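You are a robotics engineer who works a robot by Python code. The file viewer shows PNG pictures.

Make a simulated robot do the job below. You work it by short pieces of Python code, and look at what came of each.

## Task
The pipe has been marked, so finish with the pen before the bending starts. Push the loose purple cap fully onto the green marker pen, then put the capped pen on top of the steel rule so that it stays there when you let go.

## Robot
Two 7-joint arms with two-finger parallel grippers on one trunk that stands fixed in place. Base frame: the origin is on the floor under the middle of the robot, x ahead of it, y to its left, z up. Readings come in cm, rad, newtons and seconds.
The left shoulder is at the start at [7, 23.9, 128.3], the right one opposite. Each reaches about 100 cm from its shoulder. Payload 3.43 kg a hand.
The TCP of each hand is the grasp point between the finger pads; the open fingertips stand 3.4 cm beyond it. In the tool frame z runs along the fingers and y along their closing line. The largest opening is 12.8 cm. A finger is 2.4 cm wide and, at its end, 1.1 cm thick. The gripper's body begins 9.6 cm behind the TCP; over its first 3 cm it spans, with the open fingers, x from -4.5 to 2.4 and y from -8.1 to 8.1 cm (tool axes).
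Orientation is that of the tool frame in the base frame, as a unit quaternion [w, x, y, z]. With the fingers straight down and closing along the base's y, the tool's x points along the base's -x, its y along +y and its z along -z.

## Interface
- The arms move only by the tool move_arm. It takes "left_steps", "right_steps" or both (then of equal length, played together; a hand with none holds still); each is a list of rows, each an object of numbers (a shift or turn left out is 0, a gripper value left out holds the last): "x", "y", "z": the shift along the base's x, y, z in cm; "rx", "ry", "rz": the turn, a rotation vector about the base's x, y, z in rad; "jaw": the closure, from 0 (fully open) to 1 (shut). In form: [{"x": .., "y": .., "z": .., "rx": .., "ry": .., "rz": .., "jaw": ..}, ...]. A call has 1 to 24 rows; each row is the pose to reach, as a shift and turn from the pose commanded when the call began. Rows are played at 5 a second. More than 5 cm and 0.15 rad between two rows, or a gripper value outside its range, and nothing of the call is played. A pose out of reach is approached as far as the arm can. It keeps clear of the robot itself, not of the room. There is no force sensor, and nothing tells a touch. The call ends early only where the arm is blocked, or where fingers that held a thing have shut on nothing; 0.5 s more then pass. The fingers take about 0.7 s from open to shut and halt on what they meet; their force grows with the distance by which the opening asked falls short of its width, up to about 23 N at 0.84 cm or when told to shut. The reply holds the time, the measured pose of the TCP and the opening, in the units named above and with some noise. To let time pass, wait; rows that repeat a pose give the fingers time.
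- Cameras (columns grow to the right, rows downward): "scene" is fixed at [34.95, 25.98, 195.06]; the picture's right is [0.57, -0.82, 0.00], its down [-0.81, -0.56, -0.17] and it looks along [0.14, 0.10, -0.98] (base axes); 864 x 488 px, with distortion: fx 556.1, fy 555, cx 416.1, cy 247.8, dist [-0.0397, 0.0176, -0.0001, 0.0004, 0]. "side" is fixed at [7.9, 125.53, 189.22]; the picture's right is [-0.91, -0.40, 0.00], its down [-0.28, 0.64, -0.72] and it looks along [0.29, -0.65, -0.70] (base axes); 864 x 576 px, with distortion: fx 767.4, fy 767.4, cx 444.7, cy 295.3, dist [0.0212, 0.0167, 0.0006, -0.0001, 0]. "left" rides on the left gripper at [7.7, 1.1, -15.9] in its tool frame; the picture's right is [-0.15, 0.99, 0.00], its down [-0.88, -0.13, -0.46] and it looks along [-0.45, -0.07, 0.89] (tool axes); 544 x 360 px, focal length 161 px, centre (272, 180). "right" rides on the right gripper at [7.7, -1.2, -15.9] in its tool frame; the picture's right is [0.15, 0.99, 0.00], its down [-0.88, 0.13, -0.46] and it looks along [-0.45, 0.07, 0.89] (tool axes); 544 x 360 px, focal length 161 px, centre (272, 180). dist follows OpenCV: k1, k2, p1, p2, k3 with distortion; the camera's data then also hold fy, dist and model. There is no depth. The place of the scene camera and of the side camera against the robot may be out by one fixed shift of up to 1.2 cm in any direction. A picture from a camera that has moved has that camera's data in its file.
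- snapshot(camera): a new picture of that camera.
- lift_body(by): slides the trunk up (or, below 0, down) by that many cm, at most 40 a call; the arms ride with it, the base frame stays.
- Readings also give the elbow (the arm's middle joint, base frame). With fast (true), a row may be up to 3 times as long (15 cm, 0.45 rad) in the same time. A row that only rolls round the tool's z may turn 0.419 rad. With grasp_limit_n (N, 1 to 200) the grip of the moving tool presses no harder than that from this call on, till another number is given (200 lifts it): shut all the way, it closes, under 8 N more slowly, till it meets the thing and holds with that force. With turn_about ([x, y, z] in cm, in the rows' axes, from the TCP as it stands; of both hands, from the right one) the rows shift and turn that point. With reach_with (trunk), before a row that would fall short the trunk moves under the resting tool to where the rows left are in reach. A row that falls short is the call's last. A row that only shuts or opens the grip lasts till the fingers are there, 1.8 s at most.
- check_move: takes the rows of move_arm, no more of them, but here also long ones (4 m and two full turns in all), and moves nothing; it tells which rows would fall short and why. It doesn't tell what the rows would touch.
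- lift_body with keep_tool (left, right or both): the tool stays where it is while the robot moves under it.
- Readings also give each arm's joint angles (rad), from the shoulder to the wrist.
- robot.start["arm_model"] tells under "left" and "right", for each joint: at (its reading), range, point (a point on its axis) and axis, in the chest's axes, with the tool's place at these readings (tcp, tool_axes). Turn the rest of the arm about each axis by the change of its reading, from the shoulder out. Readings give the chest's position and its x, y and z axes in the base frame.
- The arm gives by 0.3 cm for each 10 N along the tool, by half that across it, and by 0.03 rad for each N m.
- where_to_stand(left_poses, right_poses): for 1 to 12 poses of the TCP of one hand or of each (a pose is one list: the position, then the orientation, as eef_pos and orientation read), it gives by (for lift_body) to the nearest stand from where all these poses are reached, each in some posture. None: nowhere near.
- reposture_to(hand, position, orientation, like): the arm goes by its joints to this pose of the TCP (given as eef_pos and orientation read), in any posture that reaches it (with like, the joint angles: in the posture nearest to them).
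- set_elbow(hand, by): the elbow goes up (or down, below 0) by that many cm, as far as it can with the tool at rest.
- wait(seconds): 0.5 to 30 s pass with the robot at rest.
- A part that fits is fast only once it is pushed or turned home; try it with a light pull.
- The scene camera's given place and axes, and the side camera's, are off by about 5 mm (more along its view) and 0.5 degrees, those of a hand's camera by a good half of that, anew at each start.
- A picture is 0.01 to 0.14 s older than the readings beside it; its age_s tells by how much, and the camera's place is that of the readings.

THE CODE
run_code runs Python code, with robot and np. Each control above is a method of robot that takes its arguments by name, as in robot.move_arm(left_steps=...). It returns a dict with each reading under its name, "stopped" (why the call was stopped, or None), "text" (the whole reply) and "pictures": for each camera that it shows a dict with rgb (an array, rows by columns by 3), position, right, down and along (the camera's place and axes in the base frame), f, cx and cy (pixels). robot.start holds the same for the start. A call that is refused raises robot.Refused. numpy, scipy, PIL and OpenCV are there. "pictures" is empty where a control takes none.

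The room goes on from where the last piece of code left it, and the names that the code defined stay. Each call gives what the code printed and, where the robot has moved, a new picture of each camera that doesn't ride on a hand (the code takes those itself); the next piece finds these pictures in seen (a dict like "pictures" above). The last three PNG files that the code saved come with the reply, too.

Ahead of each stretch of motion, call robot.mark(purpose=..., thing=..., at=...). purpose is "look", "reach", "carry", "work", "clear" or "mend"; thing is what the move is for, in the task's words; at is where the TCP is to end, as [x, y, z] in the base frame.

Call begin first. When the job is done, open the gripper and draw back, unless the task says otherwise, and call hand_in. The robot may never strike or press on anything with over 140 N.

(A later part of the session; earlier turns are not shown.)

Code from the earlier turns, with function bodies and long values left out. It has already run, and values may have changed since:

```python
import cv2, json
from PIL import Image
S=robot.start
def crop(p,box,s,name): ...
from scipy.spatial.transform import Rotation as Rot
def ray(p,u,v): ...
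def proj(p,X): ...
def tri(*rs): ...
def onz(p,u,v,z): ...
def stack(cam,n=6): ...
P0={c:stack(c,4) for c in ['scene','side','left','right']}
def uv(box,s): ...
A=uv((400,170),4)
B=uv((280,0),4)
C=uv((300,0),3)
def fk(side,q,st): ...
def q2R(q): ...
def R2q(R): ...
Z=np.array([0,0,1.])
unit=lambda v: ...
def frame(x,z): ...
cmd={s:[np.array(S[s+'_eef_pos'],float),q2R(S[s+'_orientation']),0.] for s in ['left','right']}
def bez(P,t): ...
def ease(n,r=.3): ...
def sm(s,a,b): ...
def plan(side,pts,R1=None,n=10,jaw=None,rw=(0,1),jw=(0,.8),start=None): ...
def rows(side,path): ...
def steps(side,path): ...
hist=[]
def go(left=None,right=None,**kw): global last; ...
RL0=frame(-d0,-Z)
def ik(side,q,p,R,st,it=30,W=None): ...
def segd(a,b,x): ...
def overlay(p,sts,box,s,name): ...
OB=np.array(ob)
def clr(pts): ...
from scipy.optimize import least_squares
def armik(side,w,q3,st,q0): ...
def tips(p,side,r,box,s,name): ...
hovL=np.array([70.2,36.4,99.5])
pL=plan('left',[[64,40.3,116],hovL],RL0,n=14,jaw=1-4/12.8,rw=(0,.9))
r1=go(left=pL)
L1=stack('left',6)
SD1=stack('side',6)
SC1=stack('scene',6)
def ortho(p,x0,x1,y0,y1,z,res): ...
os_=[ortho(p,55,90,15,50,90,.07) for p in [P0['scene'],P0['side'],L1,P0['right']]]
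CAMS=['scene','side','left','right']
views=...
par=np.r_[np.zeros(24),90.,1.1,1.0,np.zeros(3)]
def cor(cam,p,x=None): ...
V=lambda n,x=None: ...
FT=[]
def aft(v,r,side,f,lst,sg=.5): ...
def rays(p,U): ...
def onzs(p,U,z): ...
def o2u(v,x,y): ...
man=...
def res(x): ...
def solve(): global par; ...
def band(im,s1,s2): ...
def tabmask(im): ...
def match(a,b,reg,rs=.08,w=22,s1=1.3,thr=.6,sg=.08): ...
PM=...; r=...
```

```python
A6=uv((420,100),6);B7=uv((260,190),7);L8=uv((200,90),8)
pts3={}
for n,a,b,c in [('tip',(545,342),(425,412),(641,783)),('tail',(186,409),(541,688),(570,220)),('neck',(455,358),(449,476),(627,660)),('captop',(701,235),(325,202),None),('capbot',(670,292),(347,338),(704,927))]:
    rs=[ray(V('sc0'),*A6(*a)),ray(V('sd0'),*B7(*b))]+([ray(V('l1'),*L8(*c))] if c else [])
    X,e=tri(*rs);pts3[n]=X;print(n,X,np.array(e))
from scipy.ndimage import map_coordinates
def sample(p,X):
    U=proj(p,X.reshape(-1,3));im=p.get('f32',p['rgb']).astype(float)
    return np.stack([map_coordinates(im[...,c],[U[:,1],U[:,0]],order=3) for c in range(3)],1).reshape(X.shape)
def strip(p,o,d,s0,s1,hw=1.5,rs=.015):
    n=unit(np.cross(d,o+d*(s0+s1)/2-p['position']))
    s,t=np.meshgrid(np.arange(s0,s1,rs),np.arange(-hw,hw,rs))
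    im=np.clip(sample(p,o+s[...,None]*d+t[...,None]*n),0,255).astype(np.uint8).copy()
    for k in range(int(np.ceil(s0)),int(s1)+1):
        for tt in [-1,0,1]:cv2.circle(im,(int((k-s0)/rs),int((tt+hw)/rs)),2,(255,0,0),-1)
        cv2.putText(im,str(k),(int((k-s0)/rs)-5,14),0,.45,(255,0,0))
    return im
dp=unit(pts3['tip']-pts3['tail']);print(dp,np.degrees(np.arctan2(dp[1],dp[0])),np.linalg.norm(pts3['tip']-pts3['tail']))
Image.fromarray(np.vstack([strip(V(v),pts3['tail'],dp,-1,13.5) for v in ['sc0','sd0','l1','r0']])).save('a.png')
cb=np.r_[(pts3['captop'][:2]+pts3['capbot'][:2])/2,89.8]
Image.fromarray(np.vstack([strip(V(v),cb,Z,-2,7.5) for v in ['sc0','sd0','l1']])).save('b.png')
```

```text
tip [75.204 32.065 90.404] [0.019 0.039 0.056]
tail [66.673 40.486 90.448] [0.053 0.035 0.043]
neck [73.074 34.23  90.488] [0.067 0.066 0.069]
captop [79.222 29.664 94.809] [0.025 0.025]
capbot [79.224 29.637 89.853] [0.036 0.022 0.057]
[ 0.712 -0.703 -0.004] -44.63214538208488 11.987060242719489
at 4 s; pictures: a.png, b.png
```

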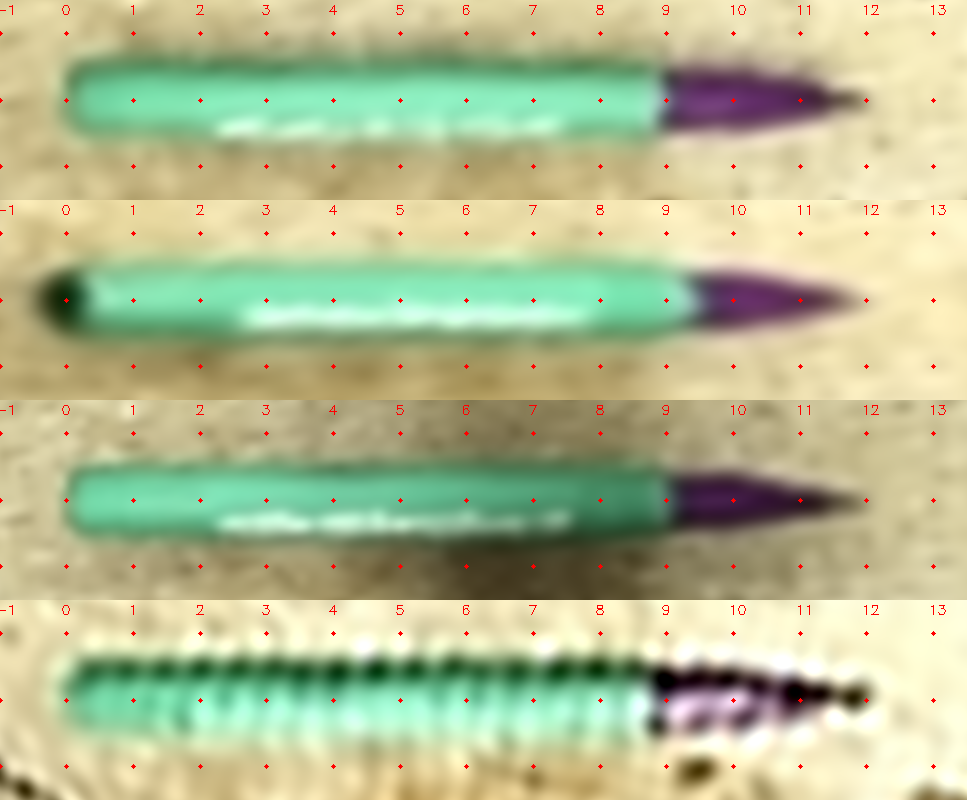

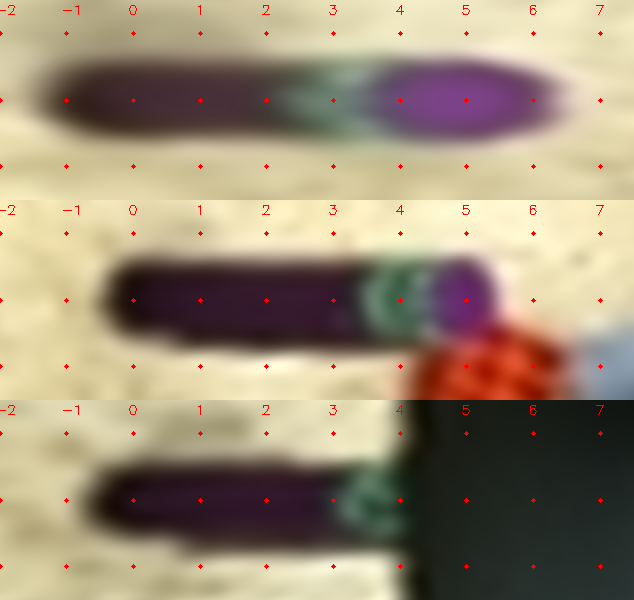

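```python
print(r1['pictures'].keys())
def camM(p):
    u,_,vt=np.linalg.svd(np.stack([p['right'],p['down'],p['along']],1));return u@vt
MNT={}
def calmount():
  for s in ['left','right']:
    o=[];Rs=[]
    for r in [S]+hist:
        if s in r['pictures']:
            p=r['pictures'][s];R=q2R(r[s+'_orientation']);o.append(R.T@(p['position']-r[s+'_eef_pos']));Rs.append(R.T@camM(p))
    MNT[s]=(np.mean(o,0),Rot.from_matrix(Rs).mean().as_matrix());print(s,np.array(o))
calmount()
def tool(s,p):
    R=camM(p)@MNT[s][1].T;return p['position']-R@MNT[s][0],R
for i in range(5):
    p=robot.snapshot(camera='left')['pictures']['left'];t,R=tool('left',p);print(t,Rot.from_matrix(R@RL0.T).as_rotvec())
print(tool('left',L1)[0],tool('left',P0['left'])[0],S['left_eef_pos'])
```

```text
dict_keys([])
left [[  7.834   1.063 -15.917]]
right [[  7.68  -1.29 -15.8 ]]
[70.194 36.374 99.613] [-0.002 -0.003  0.006]
[70.194 36.374 99.613] [-0.002 -0.003  0.006]
[70.194 36.374 99.613] [-0.002 -0.003  0.006]
[70.194 36.374 99.613] [-0.002 -0.003  0.006]
[70.194 36.374 99.613] [-0.002 -0.003  0.006]
[70.194 36.374 99.613] [ 36.56  56.86 116.23] [36.56, 56.86, 116.23]
at 4 s; pictures: none, as the robot has not moved
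```

```python
print(MNT)
for s,sg in [('left',1),('right',-1)]:
    a=np.radians(8.5)*sg;t=np.radians(27.07)
    M=Rot.from_rotvec([0,0,a]).as_matrix()@np.array([[0,1,0],[-np.cos(t),0,-np.sin(t)],[-np.sin(t),0,np.cos(t)]]).T
    print(M)
    MNT[s]=(np.array([7.7,1.15*sg,-15.9]),M)
R1_=stack('right',2)
def rd(base,pl,pr):
    r=dict(base)
    for s,p in [('left',pl),('right',pr)]:
        t,R=tool(s,p);r[s+'_eef_pos']=t;r[s+'_orientation']=R2q(R);print(s,t,base[s+'_eef_pos'],Rot.from_matrix(R@q2R(base[s+'_orientation']).T).as_rotvec())
    return r
Sx=rd(S,P0['left'],P0['right']);r1x=rd(r1,L1,R1_)
FT=[(f[0],Sx if f[1] is S else r1x)+f[2:] for f in FT]
r=solve();print(r.fun[:2*len(FT)].reshape(-1,2).T)
for n,a,b,c in [('tip',(545,342),(425,412),(641,783)),('tail',(186,409),(541,688),(570,220)),('neck',(455,358),(449,476),(627,660)),('captop',(701,235),(325,202),None),('capbot',(670,292),(347,338),(704,927))]:
    rs=[ray(V('sc0'),*A6(*a)),ray(V('sd0'),*B7(*b))]+([ray(V('l1'),*L8(*c))] if c else [])
    X,e=tri(*rs);pts3[n]=X;print(n,X,np.array(e))
```

```text
{'left': (array([  7.834,   1.063, -15.917]), array([[-0.145, -0.88 , -0.451],
       [ 0.989, -0.129, -0.067],
       [ 0.   , -0.456,  0.89 ]])), 'right': (array([  7.68,  -1.29, -15.8 ]), array([[ 0.147, -0.881, -0.45 ],
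       [ 0.989,  0.13 ,  0.069],
       [-0.002, -0.455,  0.89 ]]))}
[[-0.148 -0.881 -0.45 ]
 [ 0.989 -0.132 -0.067]
 [ 0.    -0.455  0.89 ]]
[[ 0.148 -0.881 -0.45 ]
 [ 0.989  0.132  0.067]
 [ 0.    -0.455  0.89 ]]
left [ 36.449  56.783 116.258] [36.56, 56.86, 116.23] [-0.001 -0.001  0.002]
right [ 63.14    1.126 117.622] [63.12, 1.24, 117.72] [ 0.002  0.    -0.   ]
left [70.061 36.395 99.639] [70.02, 36.44, 99.71] [-0.001  0.002  0.004]
right [ 63.133   1.119 117.612] [63.11, 1.23, 117.71] [ 0.001  0.001 -0.   ]
[[ 0.141 -0.126  0.135 -0.002 -0.005  0.001]
 [ 0.157  0.263 -0.186 -0.002  0.002 -0.002]
 [-0.08  -0.09  -0.154 -0.     0.004 -0.006]
 [-0.176  0.138 -0.055 -0.002 -0.001  0.001]] [89.731  1.134  1.102 -0.116  0.279 -0.5  ] sd z 0.05269239110608029 rms 0.2773685123015051 1995
[[ 0.676 -1.473  1.019  1.79  -0.333 -0.616 -0.343 -0.377 -1.508 -1.023  0.82   0.06  -0.402  0.116  0.345 -0.186  0.044  1.217  0.179  0.417 -1.299 -1.748
  -1.019 -1.13  -1.819]
 [-1.125  0.265  0.042 -1.328 -0.137 -0.657 -0.779  0.433  0.486 -0.306 -0.785  0.026 -0.138 -0.688 -0.723 -0.745 -1.288 -0.567 -1.174  0.656 -0.208 -1.1
  -2.101 -0.076  0.904]]
tip [75.181 32.048 90.339] [0.018 0.038 0.055]
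tail [66.641 40.466 90.387] [0.052 0.036 0.043]
neck [73.049 34.212 90.424] [0.067 0.067 0.07 ]
captop [79.203 29.649 94.745] [0.025 0.025]
capbot [79.205 29.622 89.784] [0.034 0.021 0.055]
at 4 s; pictures: none, as the robot has not moved
```

```python
dp=pts3['tip']-pts3['tail'];dp[2]=0;dp=unit(dp)
gp=pts3['tail']+5.5*dp;gp[2]=93.35
t,R=tool('left',L1);eL=t-cmd['left'][0]
RLg=(R@cmd['left'][1].T).T@frame(-dp,-Z)
pa=plan('left',[gp-eL],RLg,n=6,jaw=1-2.6/12.8)
pa.append((pa[-1][0],pa[-1][1],1.0))
robot.mark(purpose='reach',thing='green marker pen',at=gp.tolist())
r2=go(left=pa)
L2=stack('left',6);print(tool('left',L2))
crop(L2,(200,90,340,230),7,'a.png')
```

```text
left err [-0.047 -0.37   0.189] [-0.003 -0.002  0.001]
None clock: 6.4
left_eef_pos: [70.65, 36.24, 93.4]
left_orientation: [-0.001, 0.383, 0.924, 0.0]
left_finger_gap: 1.01
left_joint angles: [1.26, 0.737, -1.307, 1.295, 1.333, -1.555, -0.257]
left_elbow: [39.62, 50.1, 118.89]
right_eef_pos: [63.12, 1.23, 117.7]
right_orientation: [0.0, 0.0, 1.0, 0.0]
right_finger_gap: 12.81
right_joint angles: [1.634, 0.182, -1.295, 1.431, -1.552, 1.864, -1.883]
right_elbow: [49.39, -28.62, 132.11]
left joints allow a turn about the tool's z of: [2.618, -3.316]
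trunk travel left (down, up): [-76.3, 17.7]
chest position: [0.63, 0.12, 128.19]
chest axes: [[1.0, 0.0, -0.0049], [0.0, 1.0, -0.0013], [0.0049, 0.0013, 1.0]]
(array([70.596, 36.293, 93.278]), array([[-0.707,  0.707, -0.002],
       [ 0.707,  0.707,  0.001],
       [ 0.002, -0.001, -1.   ]]))
at 6 s; pictures: scene, side, a.png
```

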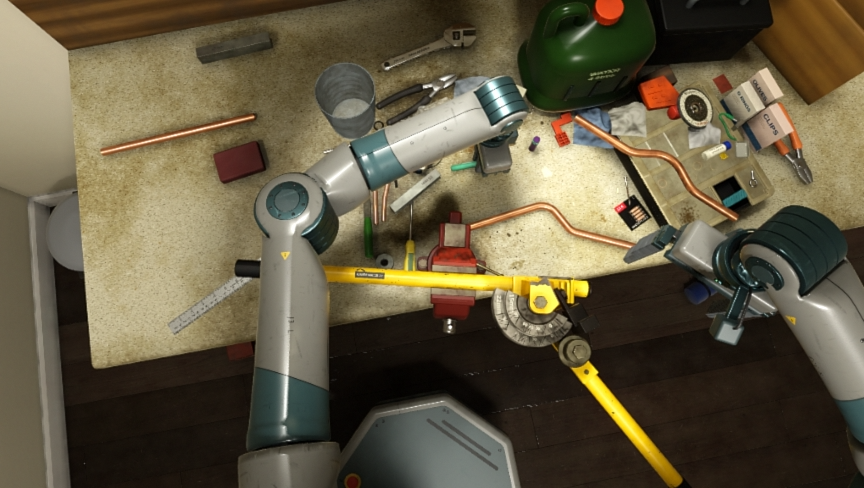

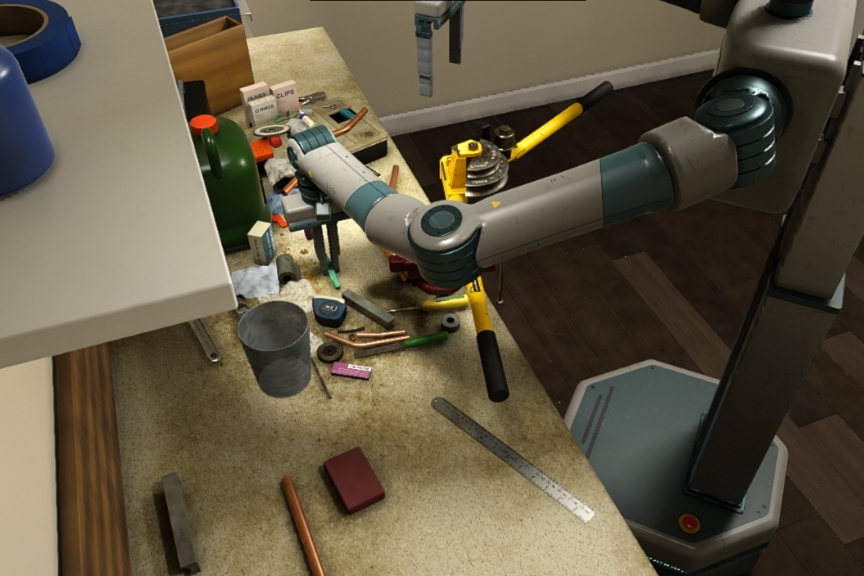

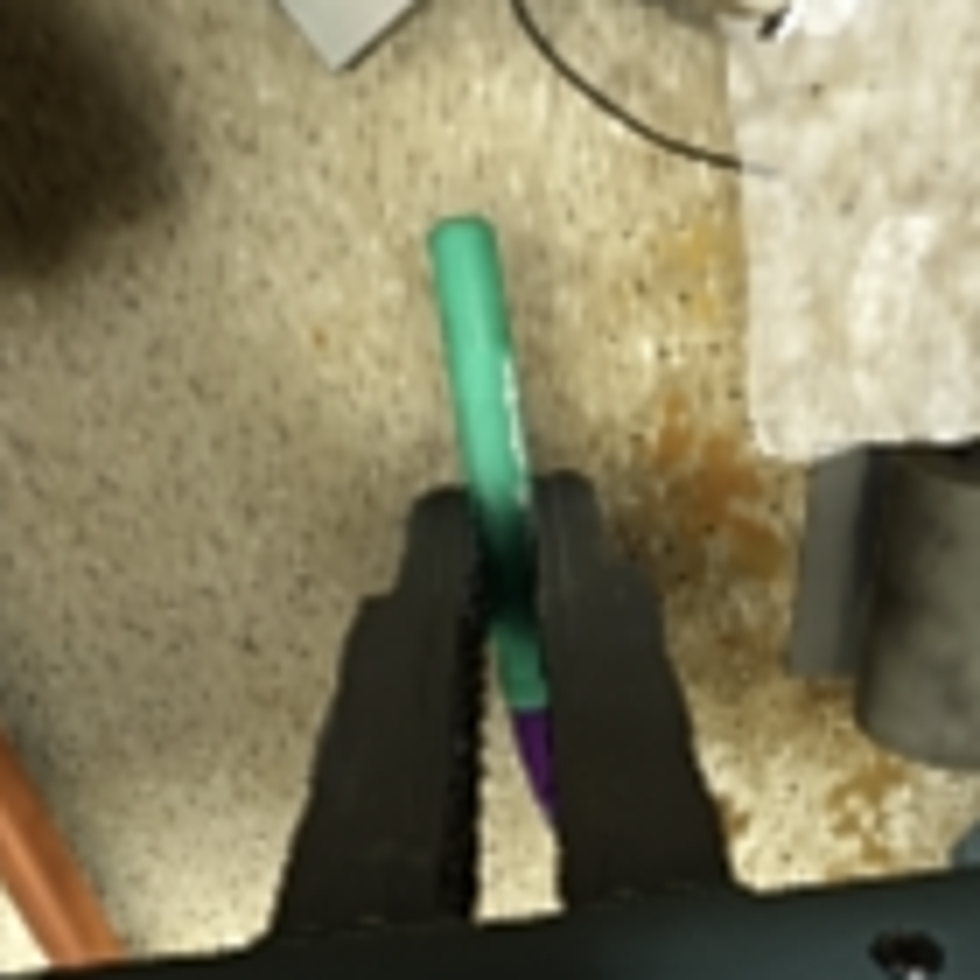

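```python
views['l2']=('left',L2)
PM+=match('sc0','l2',(45,100,10,70))+match('l1','l2',(45,100,10,70),rs=.06,sg=.05)
r=solve()
def az_(a): return np.array([np.cos(np.radians(a)),np.sin(np.radians(a)),0])
dM=az_(-45)*.5+Z*np.sqrt(.75)
RLM=frame(-dM,az_(-45)*np.sqrt(.75)-Z*.5)
J=np.array([62,36,114.])
pLM=J-RLM@[-3.5,0,2.9]
paL=plan('left',[cmd['left'][0]+Z*13,pLM],RLM,n=13,rw=(.1,1))
print(pLM,steps('left',paL),robot.check_move(left_steps=rows('left',paL))['text'])
q=r2['left_joint angles']
for a,b,_ in paL:
    q,e=ik('left',q,a,b,r2);print('tail z %.1f'%(a+b@[5.5,0,2.9])[2],end=' ')
print(q,fk('left',q,r2)[2][3])
capB=np.array([79.204,29.635,par[24]])
for th,az in [(47,54),(48,58),(50,60)]:
    h=az_(az);t=np.radians(th);zR=h*np.sin(t)-Z*np.cos(t);RR=frame(h,zR)
    pG=capB+Z*3.25-1.7*zR
    hov=pG-2.5*h+Z*6
    Rj=Rot.from_rotvec(az_(45)*np.radians(30)).as_matrix()
    pRM=J+4.5*dM+Rj@(pG-capB)
    pr=plan('right',[[72,14,116],hov],RR,n=22,jaw=1-4.5/12.8)
    full=pr[1::2]+[(pG,RR,None),(pG+Z*10-h*1.5,RR,None),(pRM,Rj@RR,None),(pRM-5*dM,Rj@RR,None)]
    print(th,az,Rj@Z,steps('right',pr),robot.check_move(right_steps=rows('right',full))['text'])
    q=r2['right_joint angles']
    for a,b,_ in full:
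        q,e=ik('right',q,a,b,r2);P_=fk('right',q,r2)[2];print(a,q,round(e,3),P_[3],round(clr(P_),1))
```

```text
sc0 l2 44 [-0.006 -0.034] [0.107 0.066]
l1 l2 143 [ 0.004 -0.031] [0.088 0.077]
[[ 0.242 -0.009  0.142 -0.001 -0.007  0.   ]
 [ 0.06   0.297 -0.567 -0.003  0.003 -0.003]
 [-0.043 -0.102 -0.23  -0.     0.005 -0.006]
 [-0.211  0.137 -0.06  -0.002 -0.001  0.001]] [89.674  1.142  1.105 -0.107  0.231 -0.369] sd z 0.05091149249603768 rms 0.36738806803910024 2369
[ 58.987  39.013 112.419] (np.float64(2.629896905327077), 0.1284910734538866) every row is in reach
tail z 90.7 tail z 91.7 tail z 93.2 tail z 94.9 tail z 96.8 tail z 98.7 tail z 100.4 tail z 102.1 tail z 103.6 tail z 104.8 tail z 105.6 tail z 106.1 tail z 106.2 [ 0.852  1.484 -0.914  1.987  1.992 -0.567 -0.584] [ 13.255  66.247 125.61 ]
47 54 [ 0.354 -0.354  0.866] (np.float64(2.257683796127742), 0.14823168748294402) right hand would fall short: row 14, 15 (row 14: the arm would meet the other arm; short by 15.4 cm and 0.436 rad; the last pose is in reach with the trunk moved by -10.0 cm; with reach_with the robot looks for a place from which the rows are in reach)
[ 63.509   1.801 117.637] [ 1.629  0.162 -1.293  1.384 -1.554  1.85  -1.867] 0.0 [ 49.881 -27.897 131.499] 22.1
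[ 64.65    3.48  117.308] [ 1.615  0.134 -1.277  1.31  -1.55   1.815 -1.787] 0.0 [ 50.008 -26.708 130.972] 21.4
[ 66.469   6.262 116.491] [ 1.589  0.091 -1.251  1.204 -1.551  1.747 -1.648] 0.0 [ 50.135 -24.922 129.916] 20.3
[ 68.662   9.818 114.951] [ 1.546  0.047 -1.22   1.103 -1.565  1.635 -1.452] 0.0 [ 50.164 -23.038 128.179] 18.5
[ 70.667  13.302 112.9  ] [ 1.493  0.014 -1.196  1.045 -1.599  1.5   -1.23 ] 0.0 [ 50.05  -21.64  125.981] 16.2
[ 72.452  16.634 110.434] [ 1.432 -0.011 -1.184  1.025 -1.658  1.346 -0.982] 0.0 [ 49.765 -20.576 123.415] 13.6
[ 74.026  19.802 107.629] [ 1.367 -0.036 -1.188  1.023 -1.751  1.182 -0.703] 0.0 [ 49.263 -19.502 120.67 ] 10.8
[ 75.391  22.765 104.6  ] [ 1.304 -0.07  -1.208  1.016 -1.886  1.024 -0.39 ] 0.0 [ 48.514 -18.037 118.022] 7.9
[ 76.324  24.935 102.131] [ 1.256 -0.109 -1.228  0.993 -2.024  0.916 -0.122] 0.0 [ 47.714 -16.379 116.11 ] 5.6
[ 76.839  26.195 100.599] [ 1.227 -0.14  -1.236  0.966 -2.123  0.862  0.048] 0.0 [ 47.092 -15.07  115.001] 4.2
[ 77.004  26.607 100.083] [ 1.217 -0.151 -1.237  0.954 -2.159  0.847  0.105] 0.0 [ 46.852 -14.571 114.633] 3.7
[78.473 28.629 94.083] [ 1.174 -0.276 -1.232  0.656 -2.082  0.705 -0.097] 0.0 [ 44.852  -9.432 113.56 ] 1.4
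[ 77.592  27.416 104.083] [ 1.287 -0.172 -1.238  0.929 -2.106  0.876  0.106] 0.0 [ 47.507 -13.722 117.486] 6.5
[ 64.401  31.863 121.619] [ 1.317 -0.133 -1.001  1.341 -1.96   1.063  0.578] 0.0 [ 48.394 -15.693 119.283] 8.6
[ 62.633  33.63  117.288] [ 1.249 -0.147 -1.052  1.372 -2.033  1.018  0.613] 0.0 [ 47.514 -14.985 116.417] 5.6
48 58 [ 0.354 -0.354  0.866] (np.float64(2.255925910075668), 0.14441176106078968) right hand would fall short: row 14, 15 (row 14: the arm would meet the other arm; short by 14.9 cm and 0.419 rad; the last pose is in reach with the trunk moved by -10.0 cm; with reach_with the robot looks for a place from which the rows are in reach)
[ 63.509   1.801 117.637] [ 1.629  0.161 -1.293  1.383 -1.554  1.85  -1.868] 0.0 [ 49.882 -27.886 131.5  ] 22.1
[ 64.65    3.477 117.309] [ 1.615  0.133 -1.277  1.307 -1.549  1.817 -1.794] 0.0 [ 50.011 -26.661 130.977] 21.4
[ 66.475   6.253 116.491] [ 1.589  0.089 -1.251  1.195 -1.546  1.751 -1.665] 0.0 [ 50.136 -24.805 129.934] 20.3
[ 68.682   9.794 114.951] [ 1.547  0.042 -1.219  1.085 -1.555  1.643 -1.483] 0.0 [ 50.158 -22.818 128.226] 18.5
[ 70.711  13.26  112.898] [ 1.494  0.006 -1.192  1.017 -1.581  1.511 -1.278] 0.0 [ 50.035 -21.332 126.059] 16.2
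[ 72.525  16.57  110.429] [ 1.433 -0.02  -1.176  0.989 -1.63   1.358 -1.049] 0.0 [ 49.745 -20.24  123.5  ] 13.6
[ 74.134  19.712 107.621] [ 1.367 -0.043 -1.175  0.983 -1.708  1.192 -0.792] 0.0 [ 49.24  -19.23  120.715] 10.8
[ 75.538  22.646 104.587] [ 1.301 -0.073 -1.19   0.977 -1.823  1.025 -0.504] 0.0 [ 48.49  -17.932 117.991] 7.9
[ 76.503  24.792 102.113] [ 1.253 -0.107 -1.209  0.958 -1.943  0.904 -0.255] 0.0 [ 47.711 -16.481 116.036] 5.5
[ 77.038  26.037 100.579] [ 1.225 -0.134 -1.219  0.936 -2.033  0.84  -0.094] 0.0 [ 47.125 -15.329 114.926] 4.1
[ 77.21   26.444 100.061] [ 1.215 -0.144 -1.221  0.926 -2.065  0.82  -0.04 ] 0.0 [ 46.902 -14.887 114.561] 3.7
[78.535 28.564 94.061] [ 1.173 -0.277 -1.204  0.618 -1.974  0.695 -0.272] 0.0 [ 44.862  -9.442 113.576] 1.7
[ 77.74   27.292 104.061] [ 1.288 -0.162 -1.235  0.904 -2.009  0.845 -0.027] 0.0 [ 47.616 -14.113 117.524] 6.6
[ 64.446  31.813 121.555] [ 1.315 -0.111 -1.021  1.339 -1.896  0.998  0.491] 0.0 [ 48.52  -16.584 119.072] 8.6
[ 62.678  33.581 117.225] [ 1.248 -0.126 -1.071  1.368 -1.97   0.95   0.525] 0.0 [ 47.653 -15.871 116.242] 5.6
50 60 [ 0.354 -0.354  0.866] (np.float64(2.2553122785871316), 0.14292157785855797) right hand would fall short: row 14, 15 (row 14: the arm would meet the other arm; short by 14.6 cm and 0.419 rad; the last pose is in reach with the trunk moved by -10.0 cm; with reach_with the robot looks for a place from which the rows are in reach)
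[ 63.509   1.801 117.637] [ 1.629  0.162 -1.292  1.383 -1.553  1.85  -1.87 ] 0.0 [ 49.883 -27.887 131.494] 22.1
[ 64.651   3.476 117.308] [ 1.615  0.133 -1.276  1.305 -1.547  1.817 -1.799] 0.0 [ 50.012 -26.666 130.954] 21.4
[ 66.478   6.248 116.49 ] [ 1.588  0.089 -1.249  1.191 -1.542  1.751 -1.676] 0.0 [ 50.138 -24.816 129.882] 20.2
[ 68.693   9.782 114.946] [ 1.544  0.042 -1.215  1.078 -1.547  1.643 -1.503] 0.0 [ 50.159 -22.842 128.13 ] 18.4
[ 70.731  13.237 112.888] [ 1.49   0.007 -1.185  1.008 -1.569  1.51  -1.307] 0.0 [ 50.03  -21.386 125.906] 16.1
[ 72.559  16.533 110.413] [ 1.427 -0.017 -1.166  0.979 -1.612  1.355 -1.089] 0.0 [ 49.729 -20.35  123.264] 13.4
[ 74.184  19.658 107.597] [ 1.358 -0.039 -1.161  0.974 -1.684  1.184 -0.843] 0.0 [ 49.2   -19.428 120.369] 10.5
[ 75.605  22.573 104.554] [ 1.289 -0.066 -1.173  0.972 -1.792  1.01  -0.568] 0.0 [ 48.417 -18.246 117.519] 7.5
[ 76.584  24.704 102.074] [ 1.239 -0.097 -1.191  0.956 -1.908  0.881 -0.327] 0.0 [ 47.616 -16.906 115.474] 5.1
[ 77.129  25.939 100.535] [ 1.209 -0.122 -1.201  0.936 -1.996  0.811 -0.17 ] 0.0 [ 47.025 -15.828 114.319] 3.6
[ 77.303  26.342 100.017] [ 1.199 -0.132 -1.203  0.927 -2.028  0.789 -0.115] 0.0 [ 46.802 -15.412 113.939] 3.1
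[78.553 28.507 94.017] [ 1.158 -0.265 -1.182  0.621 -1.925  0.672 -0.363] 0.0 [ 44.828  -9.937 113.011] 1.1
[ 77.803  27.208 104.017] [ 1.275 -0.148 -1.227  0.91  -1.971  0.81  -0.093] 0.0 [ 47.617 -14.738 116.974] 6.2
[ 64.443  31.778 121.49 ] [ 1.299 -0.095 -1.031  1.357 -1.89   0.946  0.464] 0.0 [ 48.481 -17.256 118.391] 8.1
[ 62.676  33.546 117.159] [ 1.233 -0.11  -1.08   1.384 -1.966  0.898  0.497] 0.0 [ 47.577 -16.516 115.576] 5.1
at 6 s; pictures: scene, side
```

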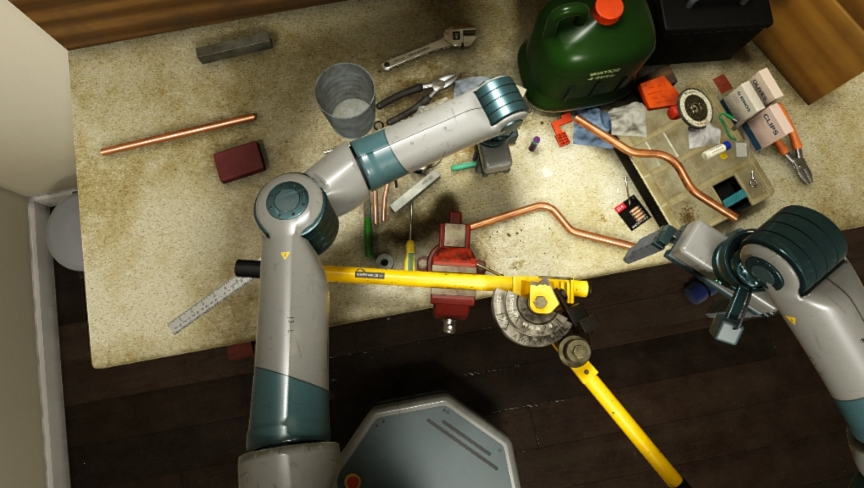

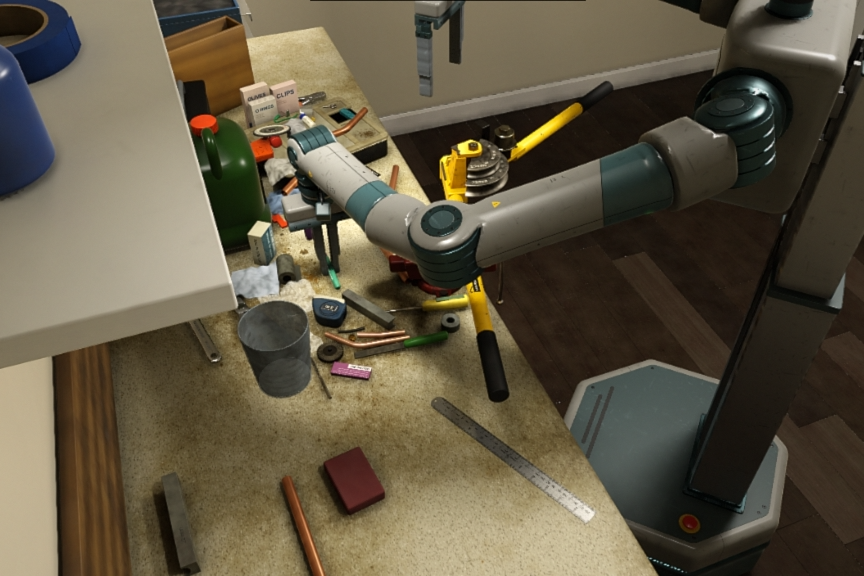

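```python
J=np.array([62,36,115.]);pLM=J-RLM@[-3.5,0,2.9]
paL=plan('left',[cmd['left'][0]+Z*13,pLM],RLM,n=13,rw=(.1,1))
robot.mark(purpose='carry',thing='green marker pen',at=pLM.tolist())
r3=go(left=paL)
L3=stack('left',6);SC3=stack('scene',6);SD3=stack('side',6);print(tool('left',L3))
crop(L3,(200,90,340,230),7,'a.png')
th,az=47,57
h=az_(az);t=np.radians(th);zR=h*np.sin(t)-Z*np.cos(t);RR=frame(h,zR)
capB[2]=89.73
pG=capB+Z*3.25-1.7*zR;hov=pG-2.5*h+Z*6.5
pRM=J+4.5*dM+Rj@(pG-capB)
pr=plan('right',[[72,14,116],hov],RR,n=22,jaw=1-4.5/12.8)
full=pr[1::2]+[(pG,RR,None),(pG+Z*10-h*1.5,RR,None),(pRM,Rj@RR,None),(pRM-5.5*dM,Rj@RR,None)]
print(steps('right',pr),robot.check_move(right_steps=rows('right',full))['text'])
```

```text
left err [-0.067 -0.083  0.141] [-0.002  0.004  0.003]
None clock: 9.5
left_eef_pos: [58.92, 38.93, 113.56]
left_orientation: [0.461, 0.329, 0.801, -0.192]
left_finger_gap: 1.01
left_joint angles: [0.876, 1.489, -0.906, 2.009, 1.962, -0.585, -0.525]
left_elbow: [12.99, 65.97, 125.96]
right_eef_pos: [63.12, 1.24, 117.7]
right_orientation: [0.0, 0.0, 1.0, 0.0]
right_finger_gap: 12.81
right_joint angles: [1.634, 0.182, -1.295, 1.426, -1.552, 1.862, -1.888]
right_elbow: [49.49, -28.47, 131.77]
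left joints allow a turn about the tool's z of: [2.443, -3.491]
trunk travel left (down, up): [-76.3, 17.7]
chest position: [0.43, 0.26, 128.24]
chest axes: [[1.0, 0.0, -0.0037], [0.0, 1.0, -0.002], [0.0037, 0.002, 1.0]]
(array([ 58.918,  38.973, 113.561]), array([[-0.359,  0.704,  0.613],
       [ 0.348,  0.71 , -0.612],
       [-0.866, -0.006, -0.5  ]]))
(np.float64(2.2349045628713005), 0.14518014955740655) every row is in reach
at 10 s; pictures: scene, side, a.png
```

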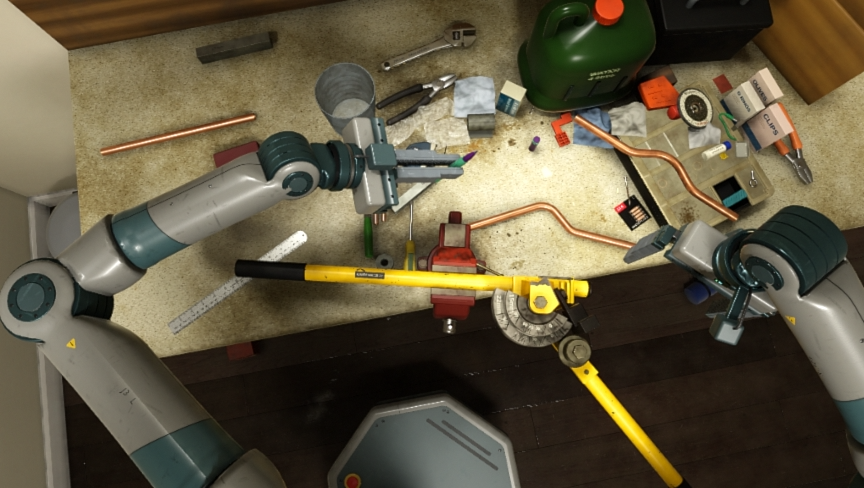

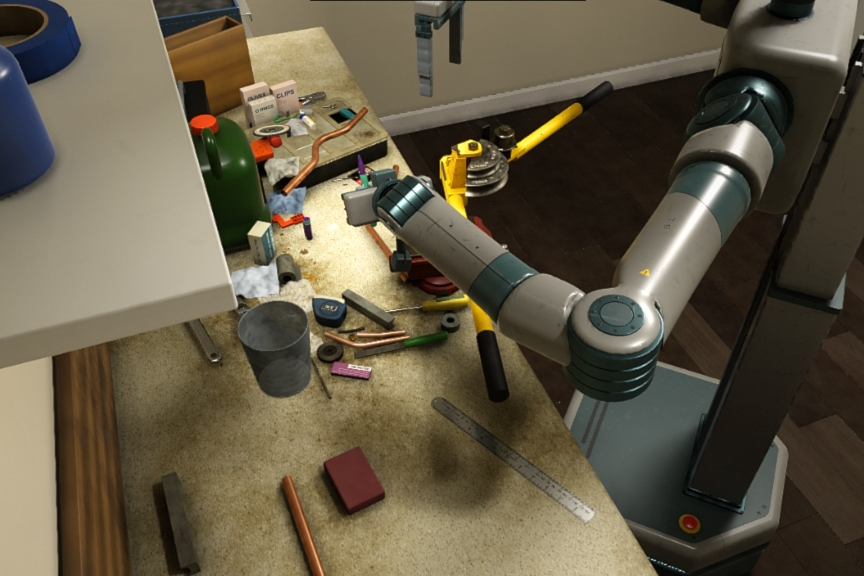

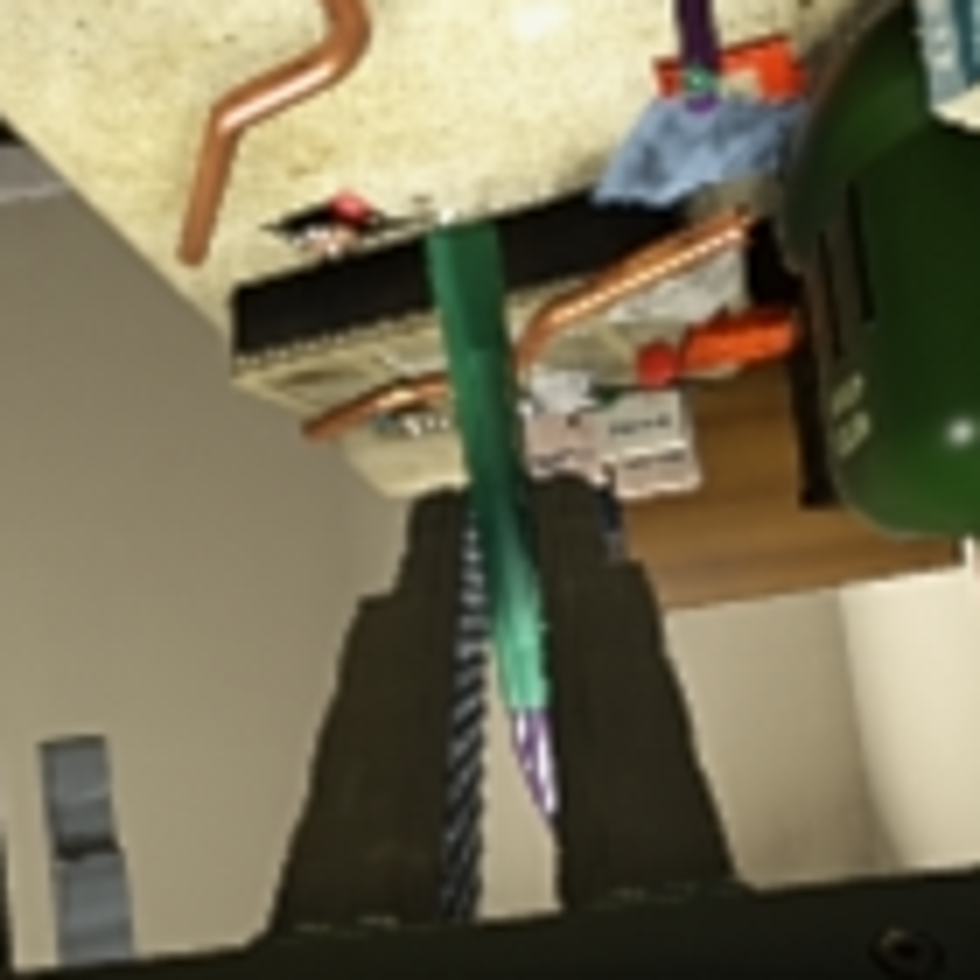

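```python
q=S['left_joint angles']
for a,b,_ in pL:q,e=ik('left',q,a,b,r1)
print(q,fk('left',q,r1)[2][3],r1['left_joint angles'],r1['left_elbow'])
for n,a,b in [('pivot',A(562,528),(470,145)),('roller',A(718,727),(506,128)),('pipe end',C(830,355),(286,192)),('pipe bend',(667,157),(316,143)),('pipe bend0',(634,152),(317,160)),('pipe end2',(737,217),(365,109))]:
    print(n,*tri(ray(V('sc0'),*a),ray(V('sd0'),*b)))
print('box edge bottom',onz(V('sd0'),387,155,89.73),onz(V('sd0'),310,186,89.73),'top?',[onz(V('sd0'),387,137,z) for z in (94,95,96)])
body=np.array([[x,y,z] for x in (-4.5,2.4) for y in (-8.1,0,8.1) for z in (-9.6,-15)]+[[9.5,-1.2,-16],[0,7,3.4],[0,-7,3.4]])
for a,b,_ in full:
    X=a+body@b.T;print(a,'bender %.1f'%np.min(np.linalg.norm(X[:,None]-OB[None],axis=2)),'lowest',X[np.argmin(X[:12,2]-.01*X[:12,0])],'pen %.1f'%min(segd(J-9*dM,J+3*dM,x) for x in X[:13]))
```

```text
[ 1.224  0.724 -1.074  1.334  1.254 -1.754 -0.258] [ 39.706  50.089 117.964] [1.328, 0.766, -1.267, 1.363, 1.37, -1.656, -0.208] [39.2, 51.47, 121.16]
pivot [ 50.986  14.761 110.117] [np.float64(0.26030405518130906), np.float64(0.26030405518132976)]
roller [ 47.727   5.663 109.399] [np.float64(0.1278187063501519), np.float64(0.1278187063501464)]
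pipe end [86.231 25.598 96.201] [np.float64(0.11913927815042293), np.float64(0.11913927815042186)]
pipe bend [89.74   7.633 95.857] [np.float64(0.11986147599687019), np.float64(0.11986147599686685)]
pipe bend0 [86.584 13.182 96.012] [np.float64(0.23792398279774696), np.float64(0.2379239827977365)]
pipe end2 [86.699 -8.741 96.121] [np.float64(0.11137369500934557), np.float64(0.1113736950093499)]
box edge bottom [78.185 -2.592 89.73 ] [88.009 14.666 89.73 ] top? [array([78.329, -3.341, 94.   ]), array([77.584, -1.977, 95.   ]), array([76.838, -0.612, 96.   ])]
[ 63.505   1.796 117.639] bender 10.8 lowest [ 67.766  -6.642 127.055] pen 27.0
[ 64.636   3.457 117.318] bender 11.7 lowest [ 68.097  -5.91  126.167] pen 25.8
[ 66.445   6.212 116.529] bender 11.9 lowest [ 68.317  -4.404 124.392] pen 24.5
[ 68.639   9.736 115.048] bender 9.0 lowest [ 68.079  -1.86  121.623] pen 23.8
[ 70.659  13.199 113.075] bender 7.6 lowest [ 67.406   1.421 118.436] pen 24.0
[ 72.471  16.519 110.697] bender 9.2 lowest [ 66.517   5.395 115.037] pen 22.5
[ 74.082  19.682 107.983] bender 9.8 lowest [ 65.647   9.992 111.583] pen 19.5
[ 75.489  22.647 105.041] bender 8.2 lowest [ 65.023  15.016 108.244] pen 15.7
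[ 76.456  24.82  102.636] bender 7.8 lowest [ 64.819  19.102 105.782] pen 13.6
[ 76.994  26.083 101.143] bender 8.3 lowest [ 64.842  21.608 104.359] pen 12.8
[ 77.165  26.496 100.639] bender 8.7 lowest [ 78.463  13.622 103.895] pen 12.6
[78.527 28.592 94.139] bender 12.2 lowest [79.825 15.719 97.395] pen 14.6
[ 77.71   27.334 104.139] bender 9.7 lowest [ 79.008  14.461 107.395] pen 10.5
[ 64.448  31.832 122.587] bender 16.2 lowest [ 65.948  18.756 120.396] pen 14.6
[ 62.504  33.776 117.823] bender 12.4 lowest [ 64.003  20.701 115.633] pen 10.9
at 10 s; pictures: none, as the robot has not moved
```

```python
pr=plan('right',[[73,13,116],hov],RR,n=22,jaw=1-4.5/12.8)
robot.mark(purpose='reach',thing='purple cap',at=pG.tolist())
r4=go(right=pr)
R4=stack('right',6);SC4=stack('scene',6);SD4=stack('side',6);L4=stack('left',6);print(tool('right',R4))
crop(R4,(0,0,544,360),2,'a.png')
q=r4['right_joint angles'];print('clr now',clr(fk('right',q,r4)[2]),fk('right',q,r4)[0])
for a,b,_ in plan('right',[pG],n=4):
    q,e=ik('right',q,a,b,r4);P_=fk('right',q,r4)[2];print(a,q,round(e,3),P_[3],round(clr(P_),1))
```

```text
right err [ 0.005 -0.146  0.191] [-0.001 -0.004 -0.   ]
None clock: 15.2
left_eef_pos: [58.91, 38.95, 113.57]
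left_orientation: [0.46, 0.33, 0.802, -0.192]
left_finger_gap: 1.01
left_joint angles: [0.876, 1.489, -0.908, 2.011, 1.958, -0.583, -0.524]
left_elbow: [13.03, 66.19, 125.77]
right_eef_pos: [77.17, 26.35, 100.83]
right_orientation: [-0.189, 0.805, 0.438, 0.352]
right_finger_gap: 4.46
right_joint angles: [1.297, -0.106, -1.382, 0.976, -1.986, 0.77, 0.086]
right_elbow: [47.81, -16.44, 117.71]
right joints allow a turn about the tool's z of: [3.316, -3.142]
trunk travel left (down, up): [-76.3, 17.7]
chest position: [0.38, 0.39, 128.39]
chest axes: [[1.0, 0.0, -0.0038], [0.0, 1.0, -0.0025], [0.0038, 0.0025, 1.0]]
(array([ 77.081,  26.338, 100.732]), array([[ 0.372,  0.837,  0.401],
       [ 0.571, -0.547,  0.612],
       [ 0.732,  0.002, -0.681]]))
clr now 6.704650018713754 [ 76.713  26.077 101.176]
[77.368 26.808 99.67 ] [ 1.282 -0.146 -1.377  0.884 -1.949  0.746  0.013] 0.0 [ 47.319 -14.409 117.092] 5.8
[77.847 27.545 97.387] [ 1.256 -0.19  -1.374  0.786 -1.923  0.708 -0.063] 0.0 [ 46.58  -12.578 116.189] 4.4
[78.325 28.281 95.105] [ 1.231 -0.245 -1.361  0.663 -1.88   0.671 -0.166] 0.0 [ 45.631 -10.332 115.446] 2.9
[78.527 28.592 94.139] [ 1.22  -0.274 -1.349  0.599 -1.856  0.655 -0.224] 0.0 [ 45.129  -9.176 115.217] 2.2
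at 15 s; pictures: scene, side, a.png
```

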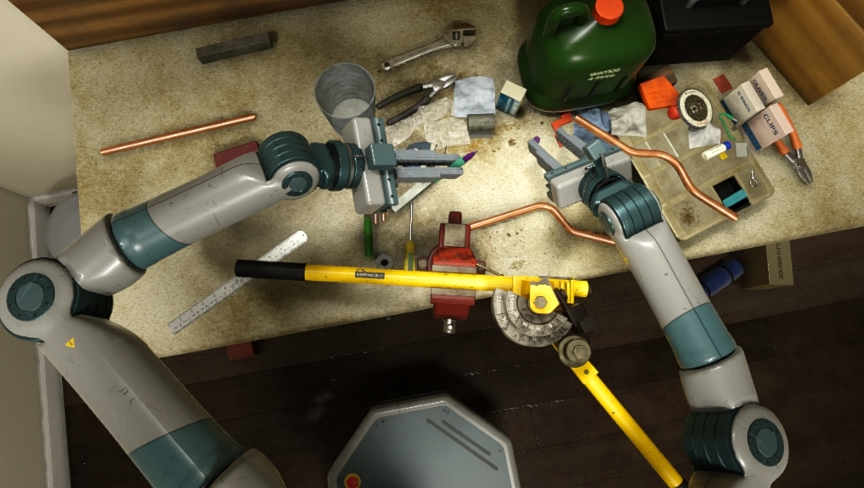

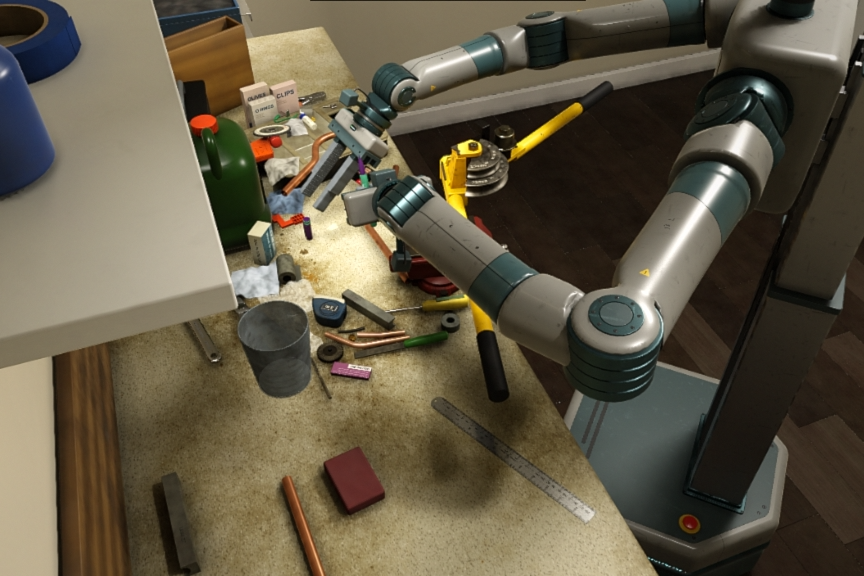

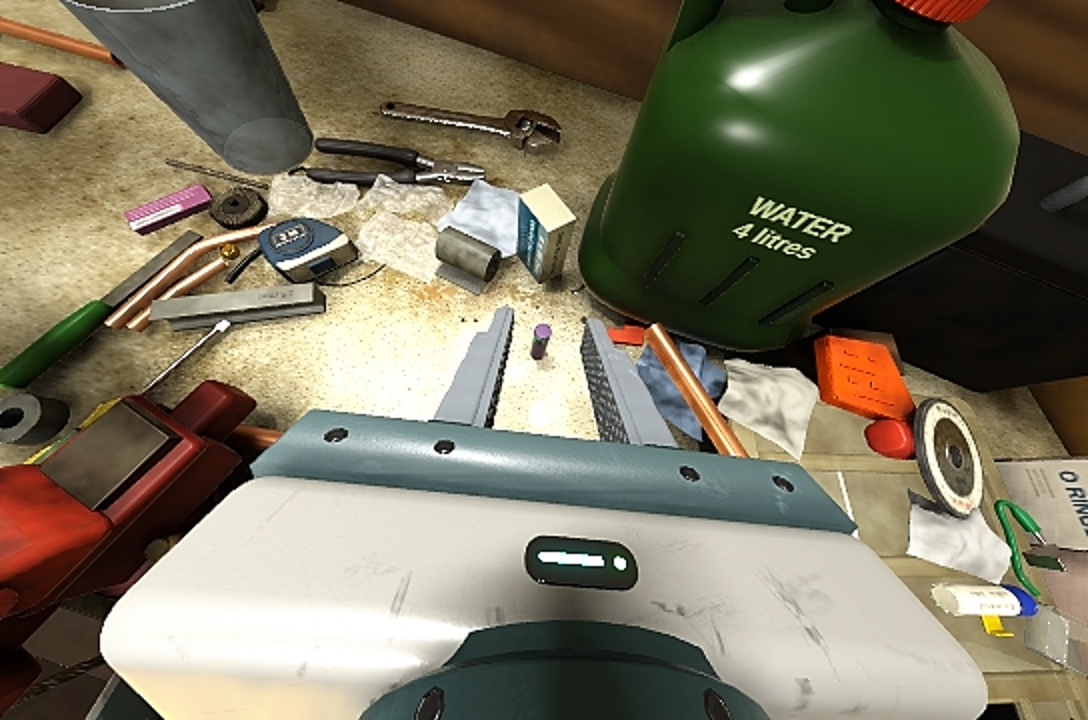

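```python
views['r4']=('right',R4);views['sc3']=('scene',SC3);views['sd3']=('side',SD3);views['l3']=('left',L3);views['sc4']=('scene',SC4);views['sd4']=('side',SD4);views['l4']=('left',L4)
m4=match('sc3','r4',(45,100,10,70))+match('sc3','l3',(30,100,10,80))
r4x=rd(r4,L4,R4)
tips(V('r4'),'right',r4x,(235,140,315,200),14,'a.png')
print((proj(V('r4'),[capB,capB+5*Z])-[235,140]+.5)*14)
tips(V('sd4'),'right',r4x,(285,140,385,245),10,'b.png')
tips(V('sc4'),'right',r4x,(440,110,600,200),7,'c.png')
ob=[]
for (x,y),z in [((562,528),111.3),((562,505),111.3),((520,455),110.4),((600,460),110.4),((635,535),110.4),((580,428),109.5),((718,727),110.7),((758,715),110),((715,690),110),((720,608),111.3),((775,580),111.3),((798,622),111.3),((743,652),111.3),((715,530),109),((620,480),109),((757,475),104.6),((690,430),106),((690,530),106)]:
    ob.append(onz(V('sc0'),*A(x,y),z-.9))
for n,a,b in [('pivot bolt',(562,528),(475,298)),('hook',(757,617),(203,312)),('rivet',(745,806),(55,133))]:
    h0,e=tri(ray(V('sc0'),*A(*a)),ray(V('r0'),*B(*b)));print(n,h0,e)
he,e=tri(ray(V('sc0'),665,468),ray(V('sd0'),572,112));print(he,e)
for t in np.linspace(0,1.5,12):ob.append(h0+t*(he+1.5*Z-h0))
OB=np.array(ob)
q=r4['right_joint angles'];off=np.array(r4['right_eef_pos'])-fk('right',q,r4)[0]
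q,e=ik('right',q,pG-off,RR,r4);P_=fk('right',q,r4)[2]+off;m=P_[5]+24*unit(P_[4]-P_[5])
print([min(f(o) for o in OB) for f in (lambda o:segd(P_[5],m,o)-4.3,lambda o:segd(m,P_[3],o)-5.5,lambda o:np.linalg.norm(P_[3]-o)-7.5)])
```

```text
sc3 r4 33 [-0.064  0.285] [0.026 0.051]
sc3 l3 57 [ 0.501 -0.385] [0.062 0.096]
left [ 58.902  38.988 113.559] [58.91, 38.95, 113.57] [-0.004 -0.001  0.002]
right [ 77.081  26.338 100.732] [77.17, 26.35, 100.83] [ 0.001  0.003 -0.003]
[[479.602 530.791]
 [520.308 372.203]]
pivot bolt [ 50.76   14.719 110.166] [np.float64(0.041355671556173534), np.float64(0.041355671556193706)]
hook [ 52.226   6.729 109.596] [np.float64(0.07298865657101458), np.float64(0.07298865657101737)]
rivet [ 46.795   1.62  102.929] [np.float64(0.04713045510007934), np.float64(0.04713045510007147)]
[ 40.895 -17.249 101.915] [np.float64(0.22906388598766117), np.float64(0.2290638859876974)]
[np.float64(3.2848094155840384), np.float64(4.881920738441558), np.float64(4.39723920182165)]
at 15 s; pictures: a.png, b.png, c.png
```

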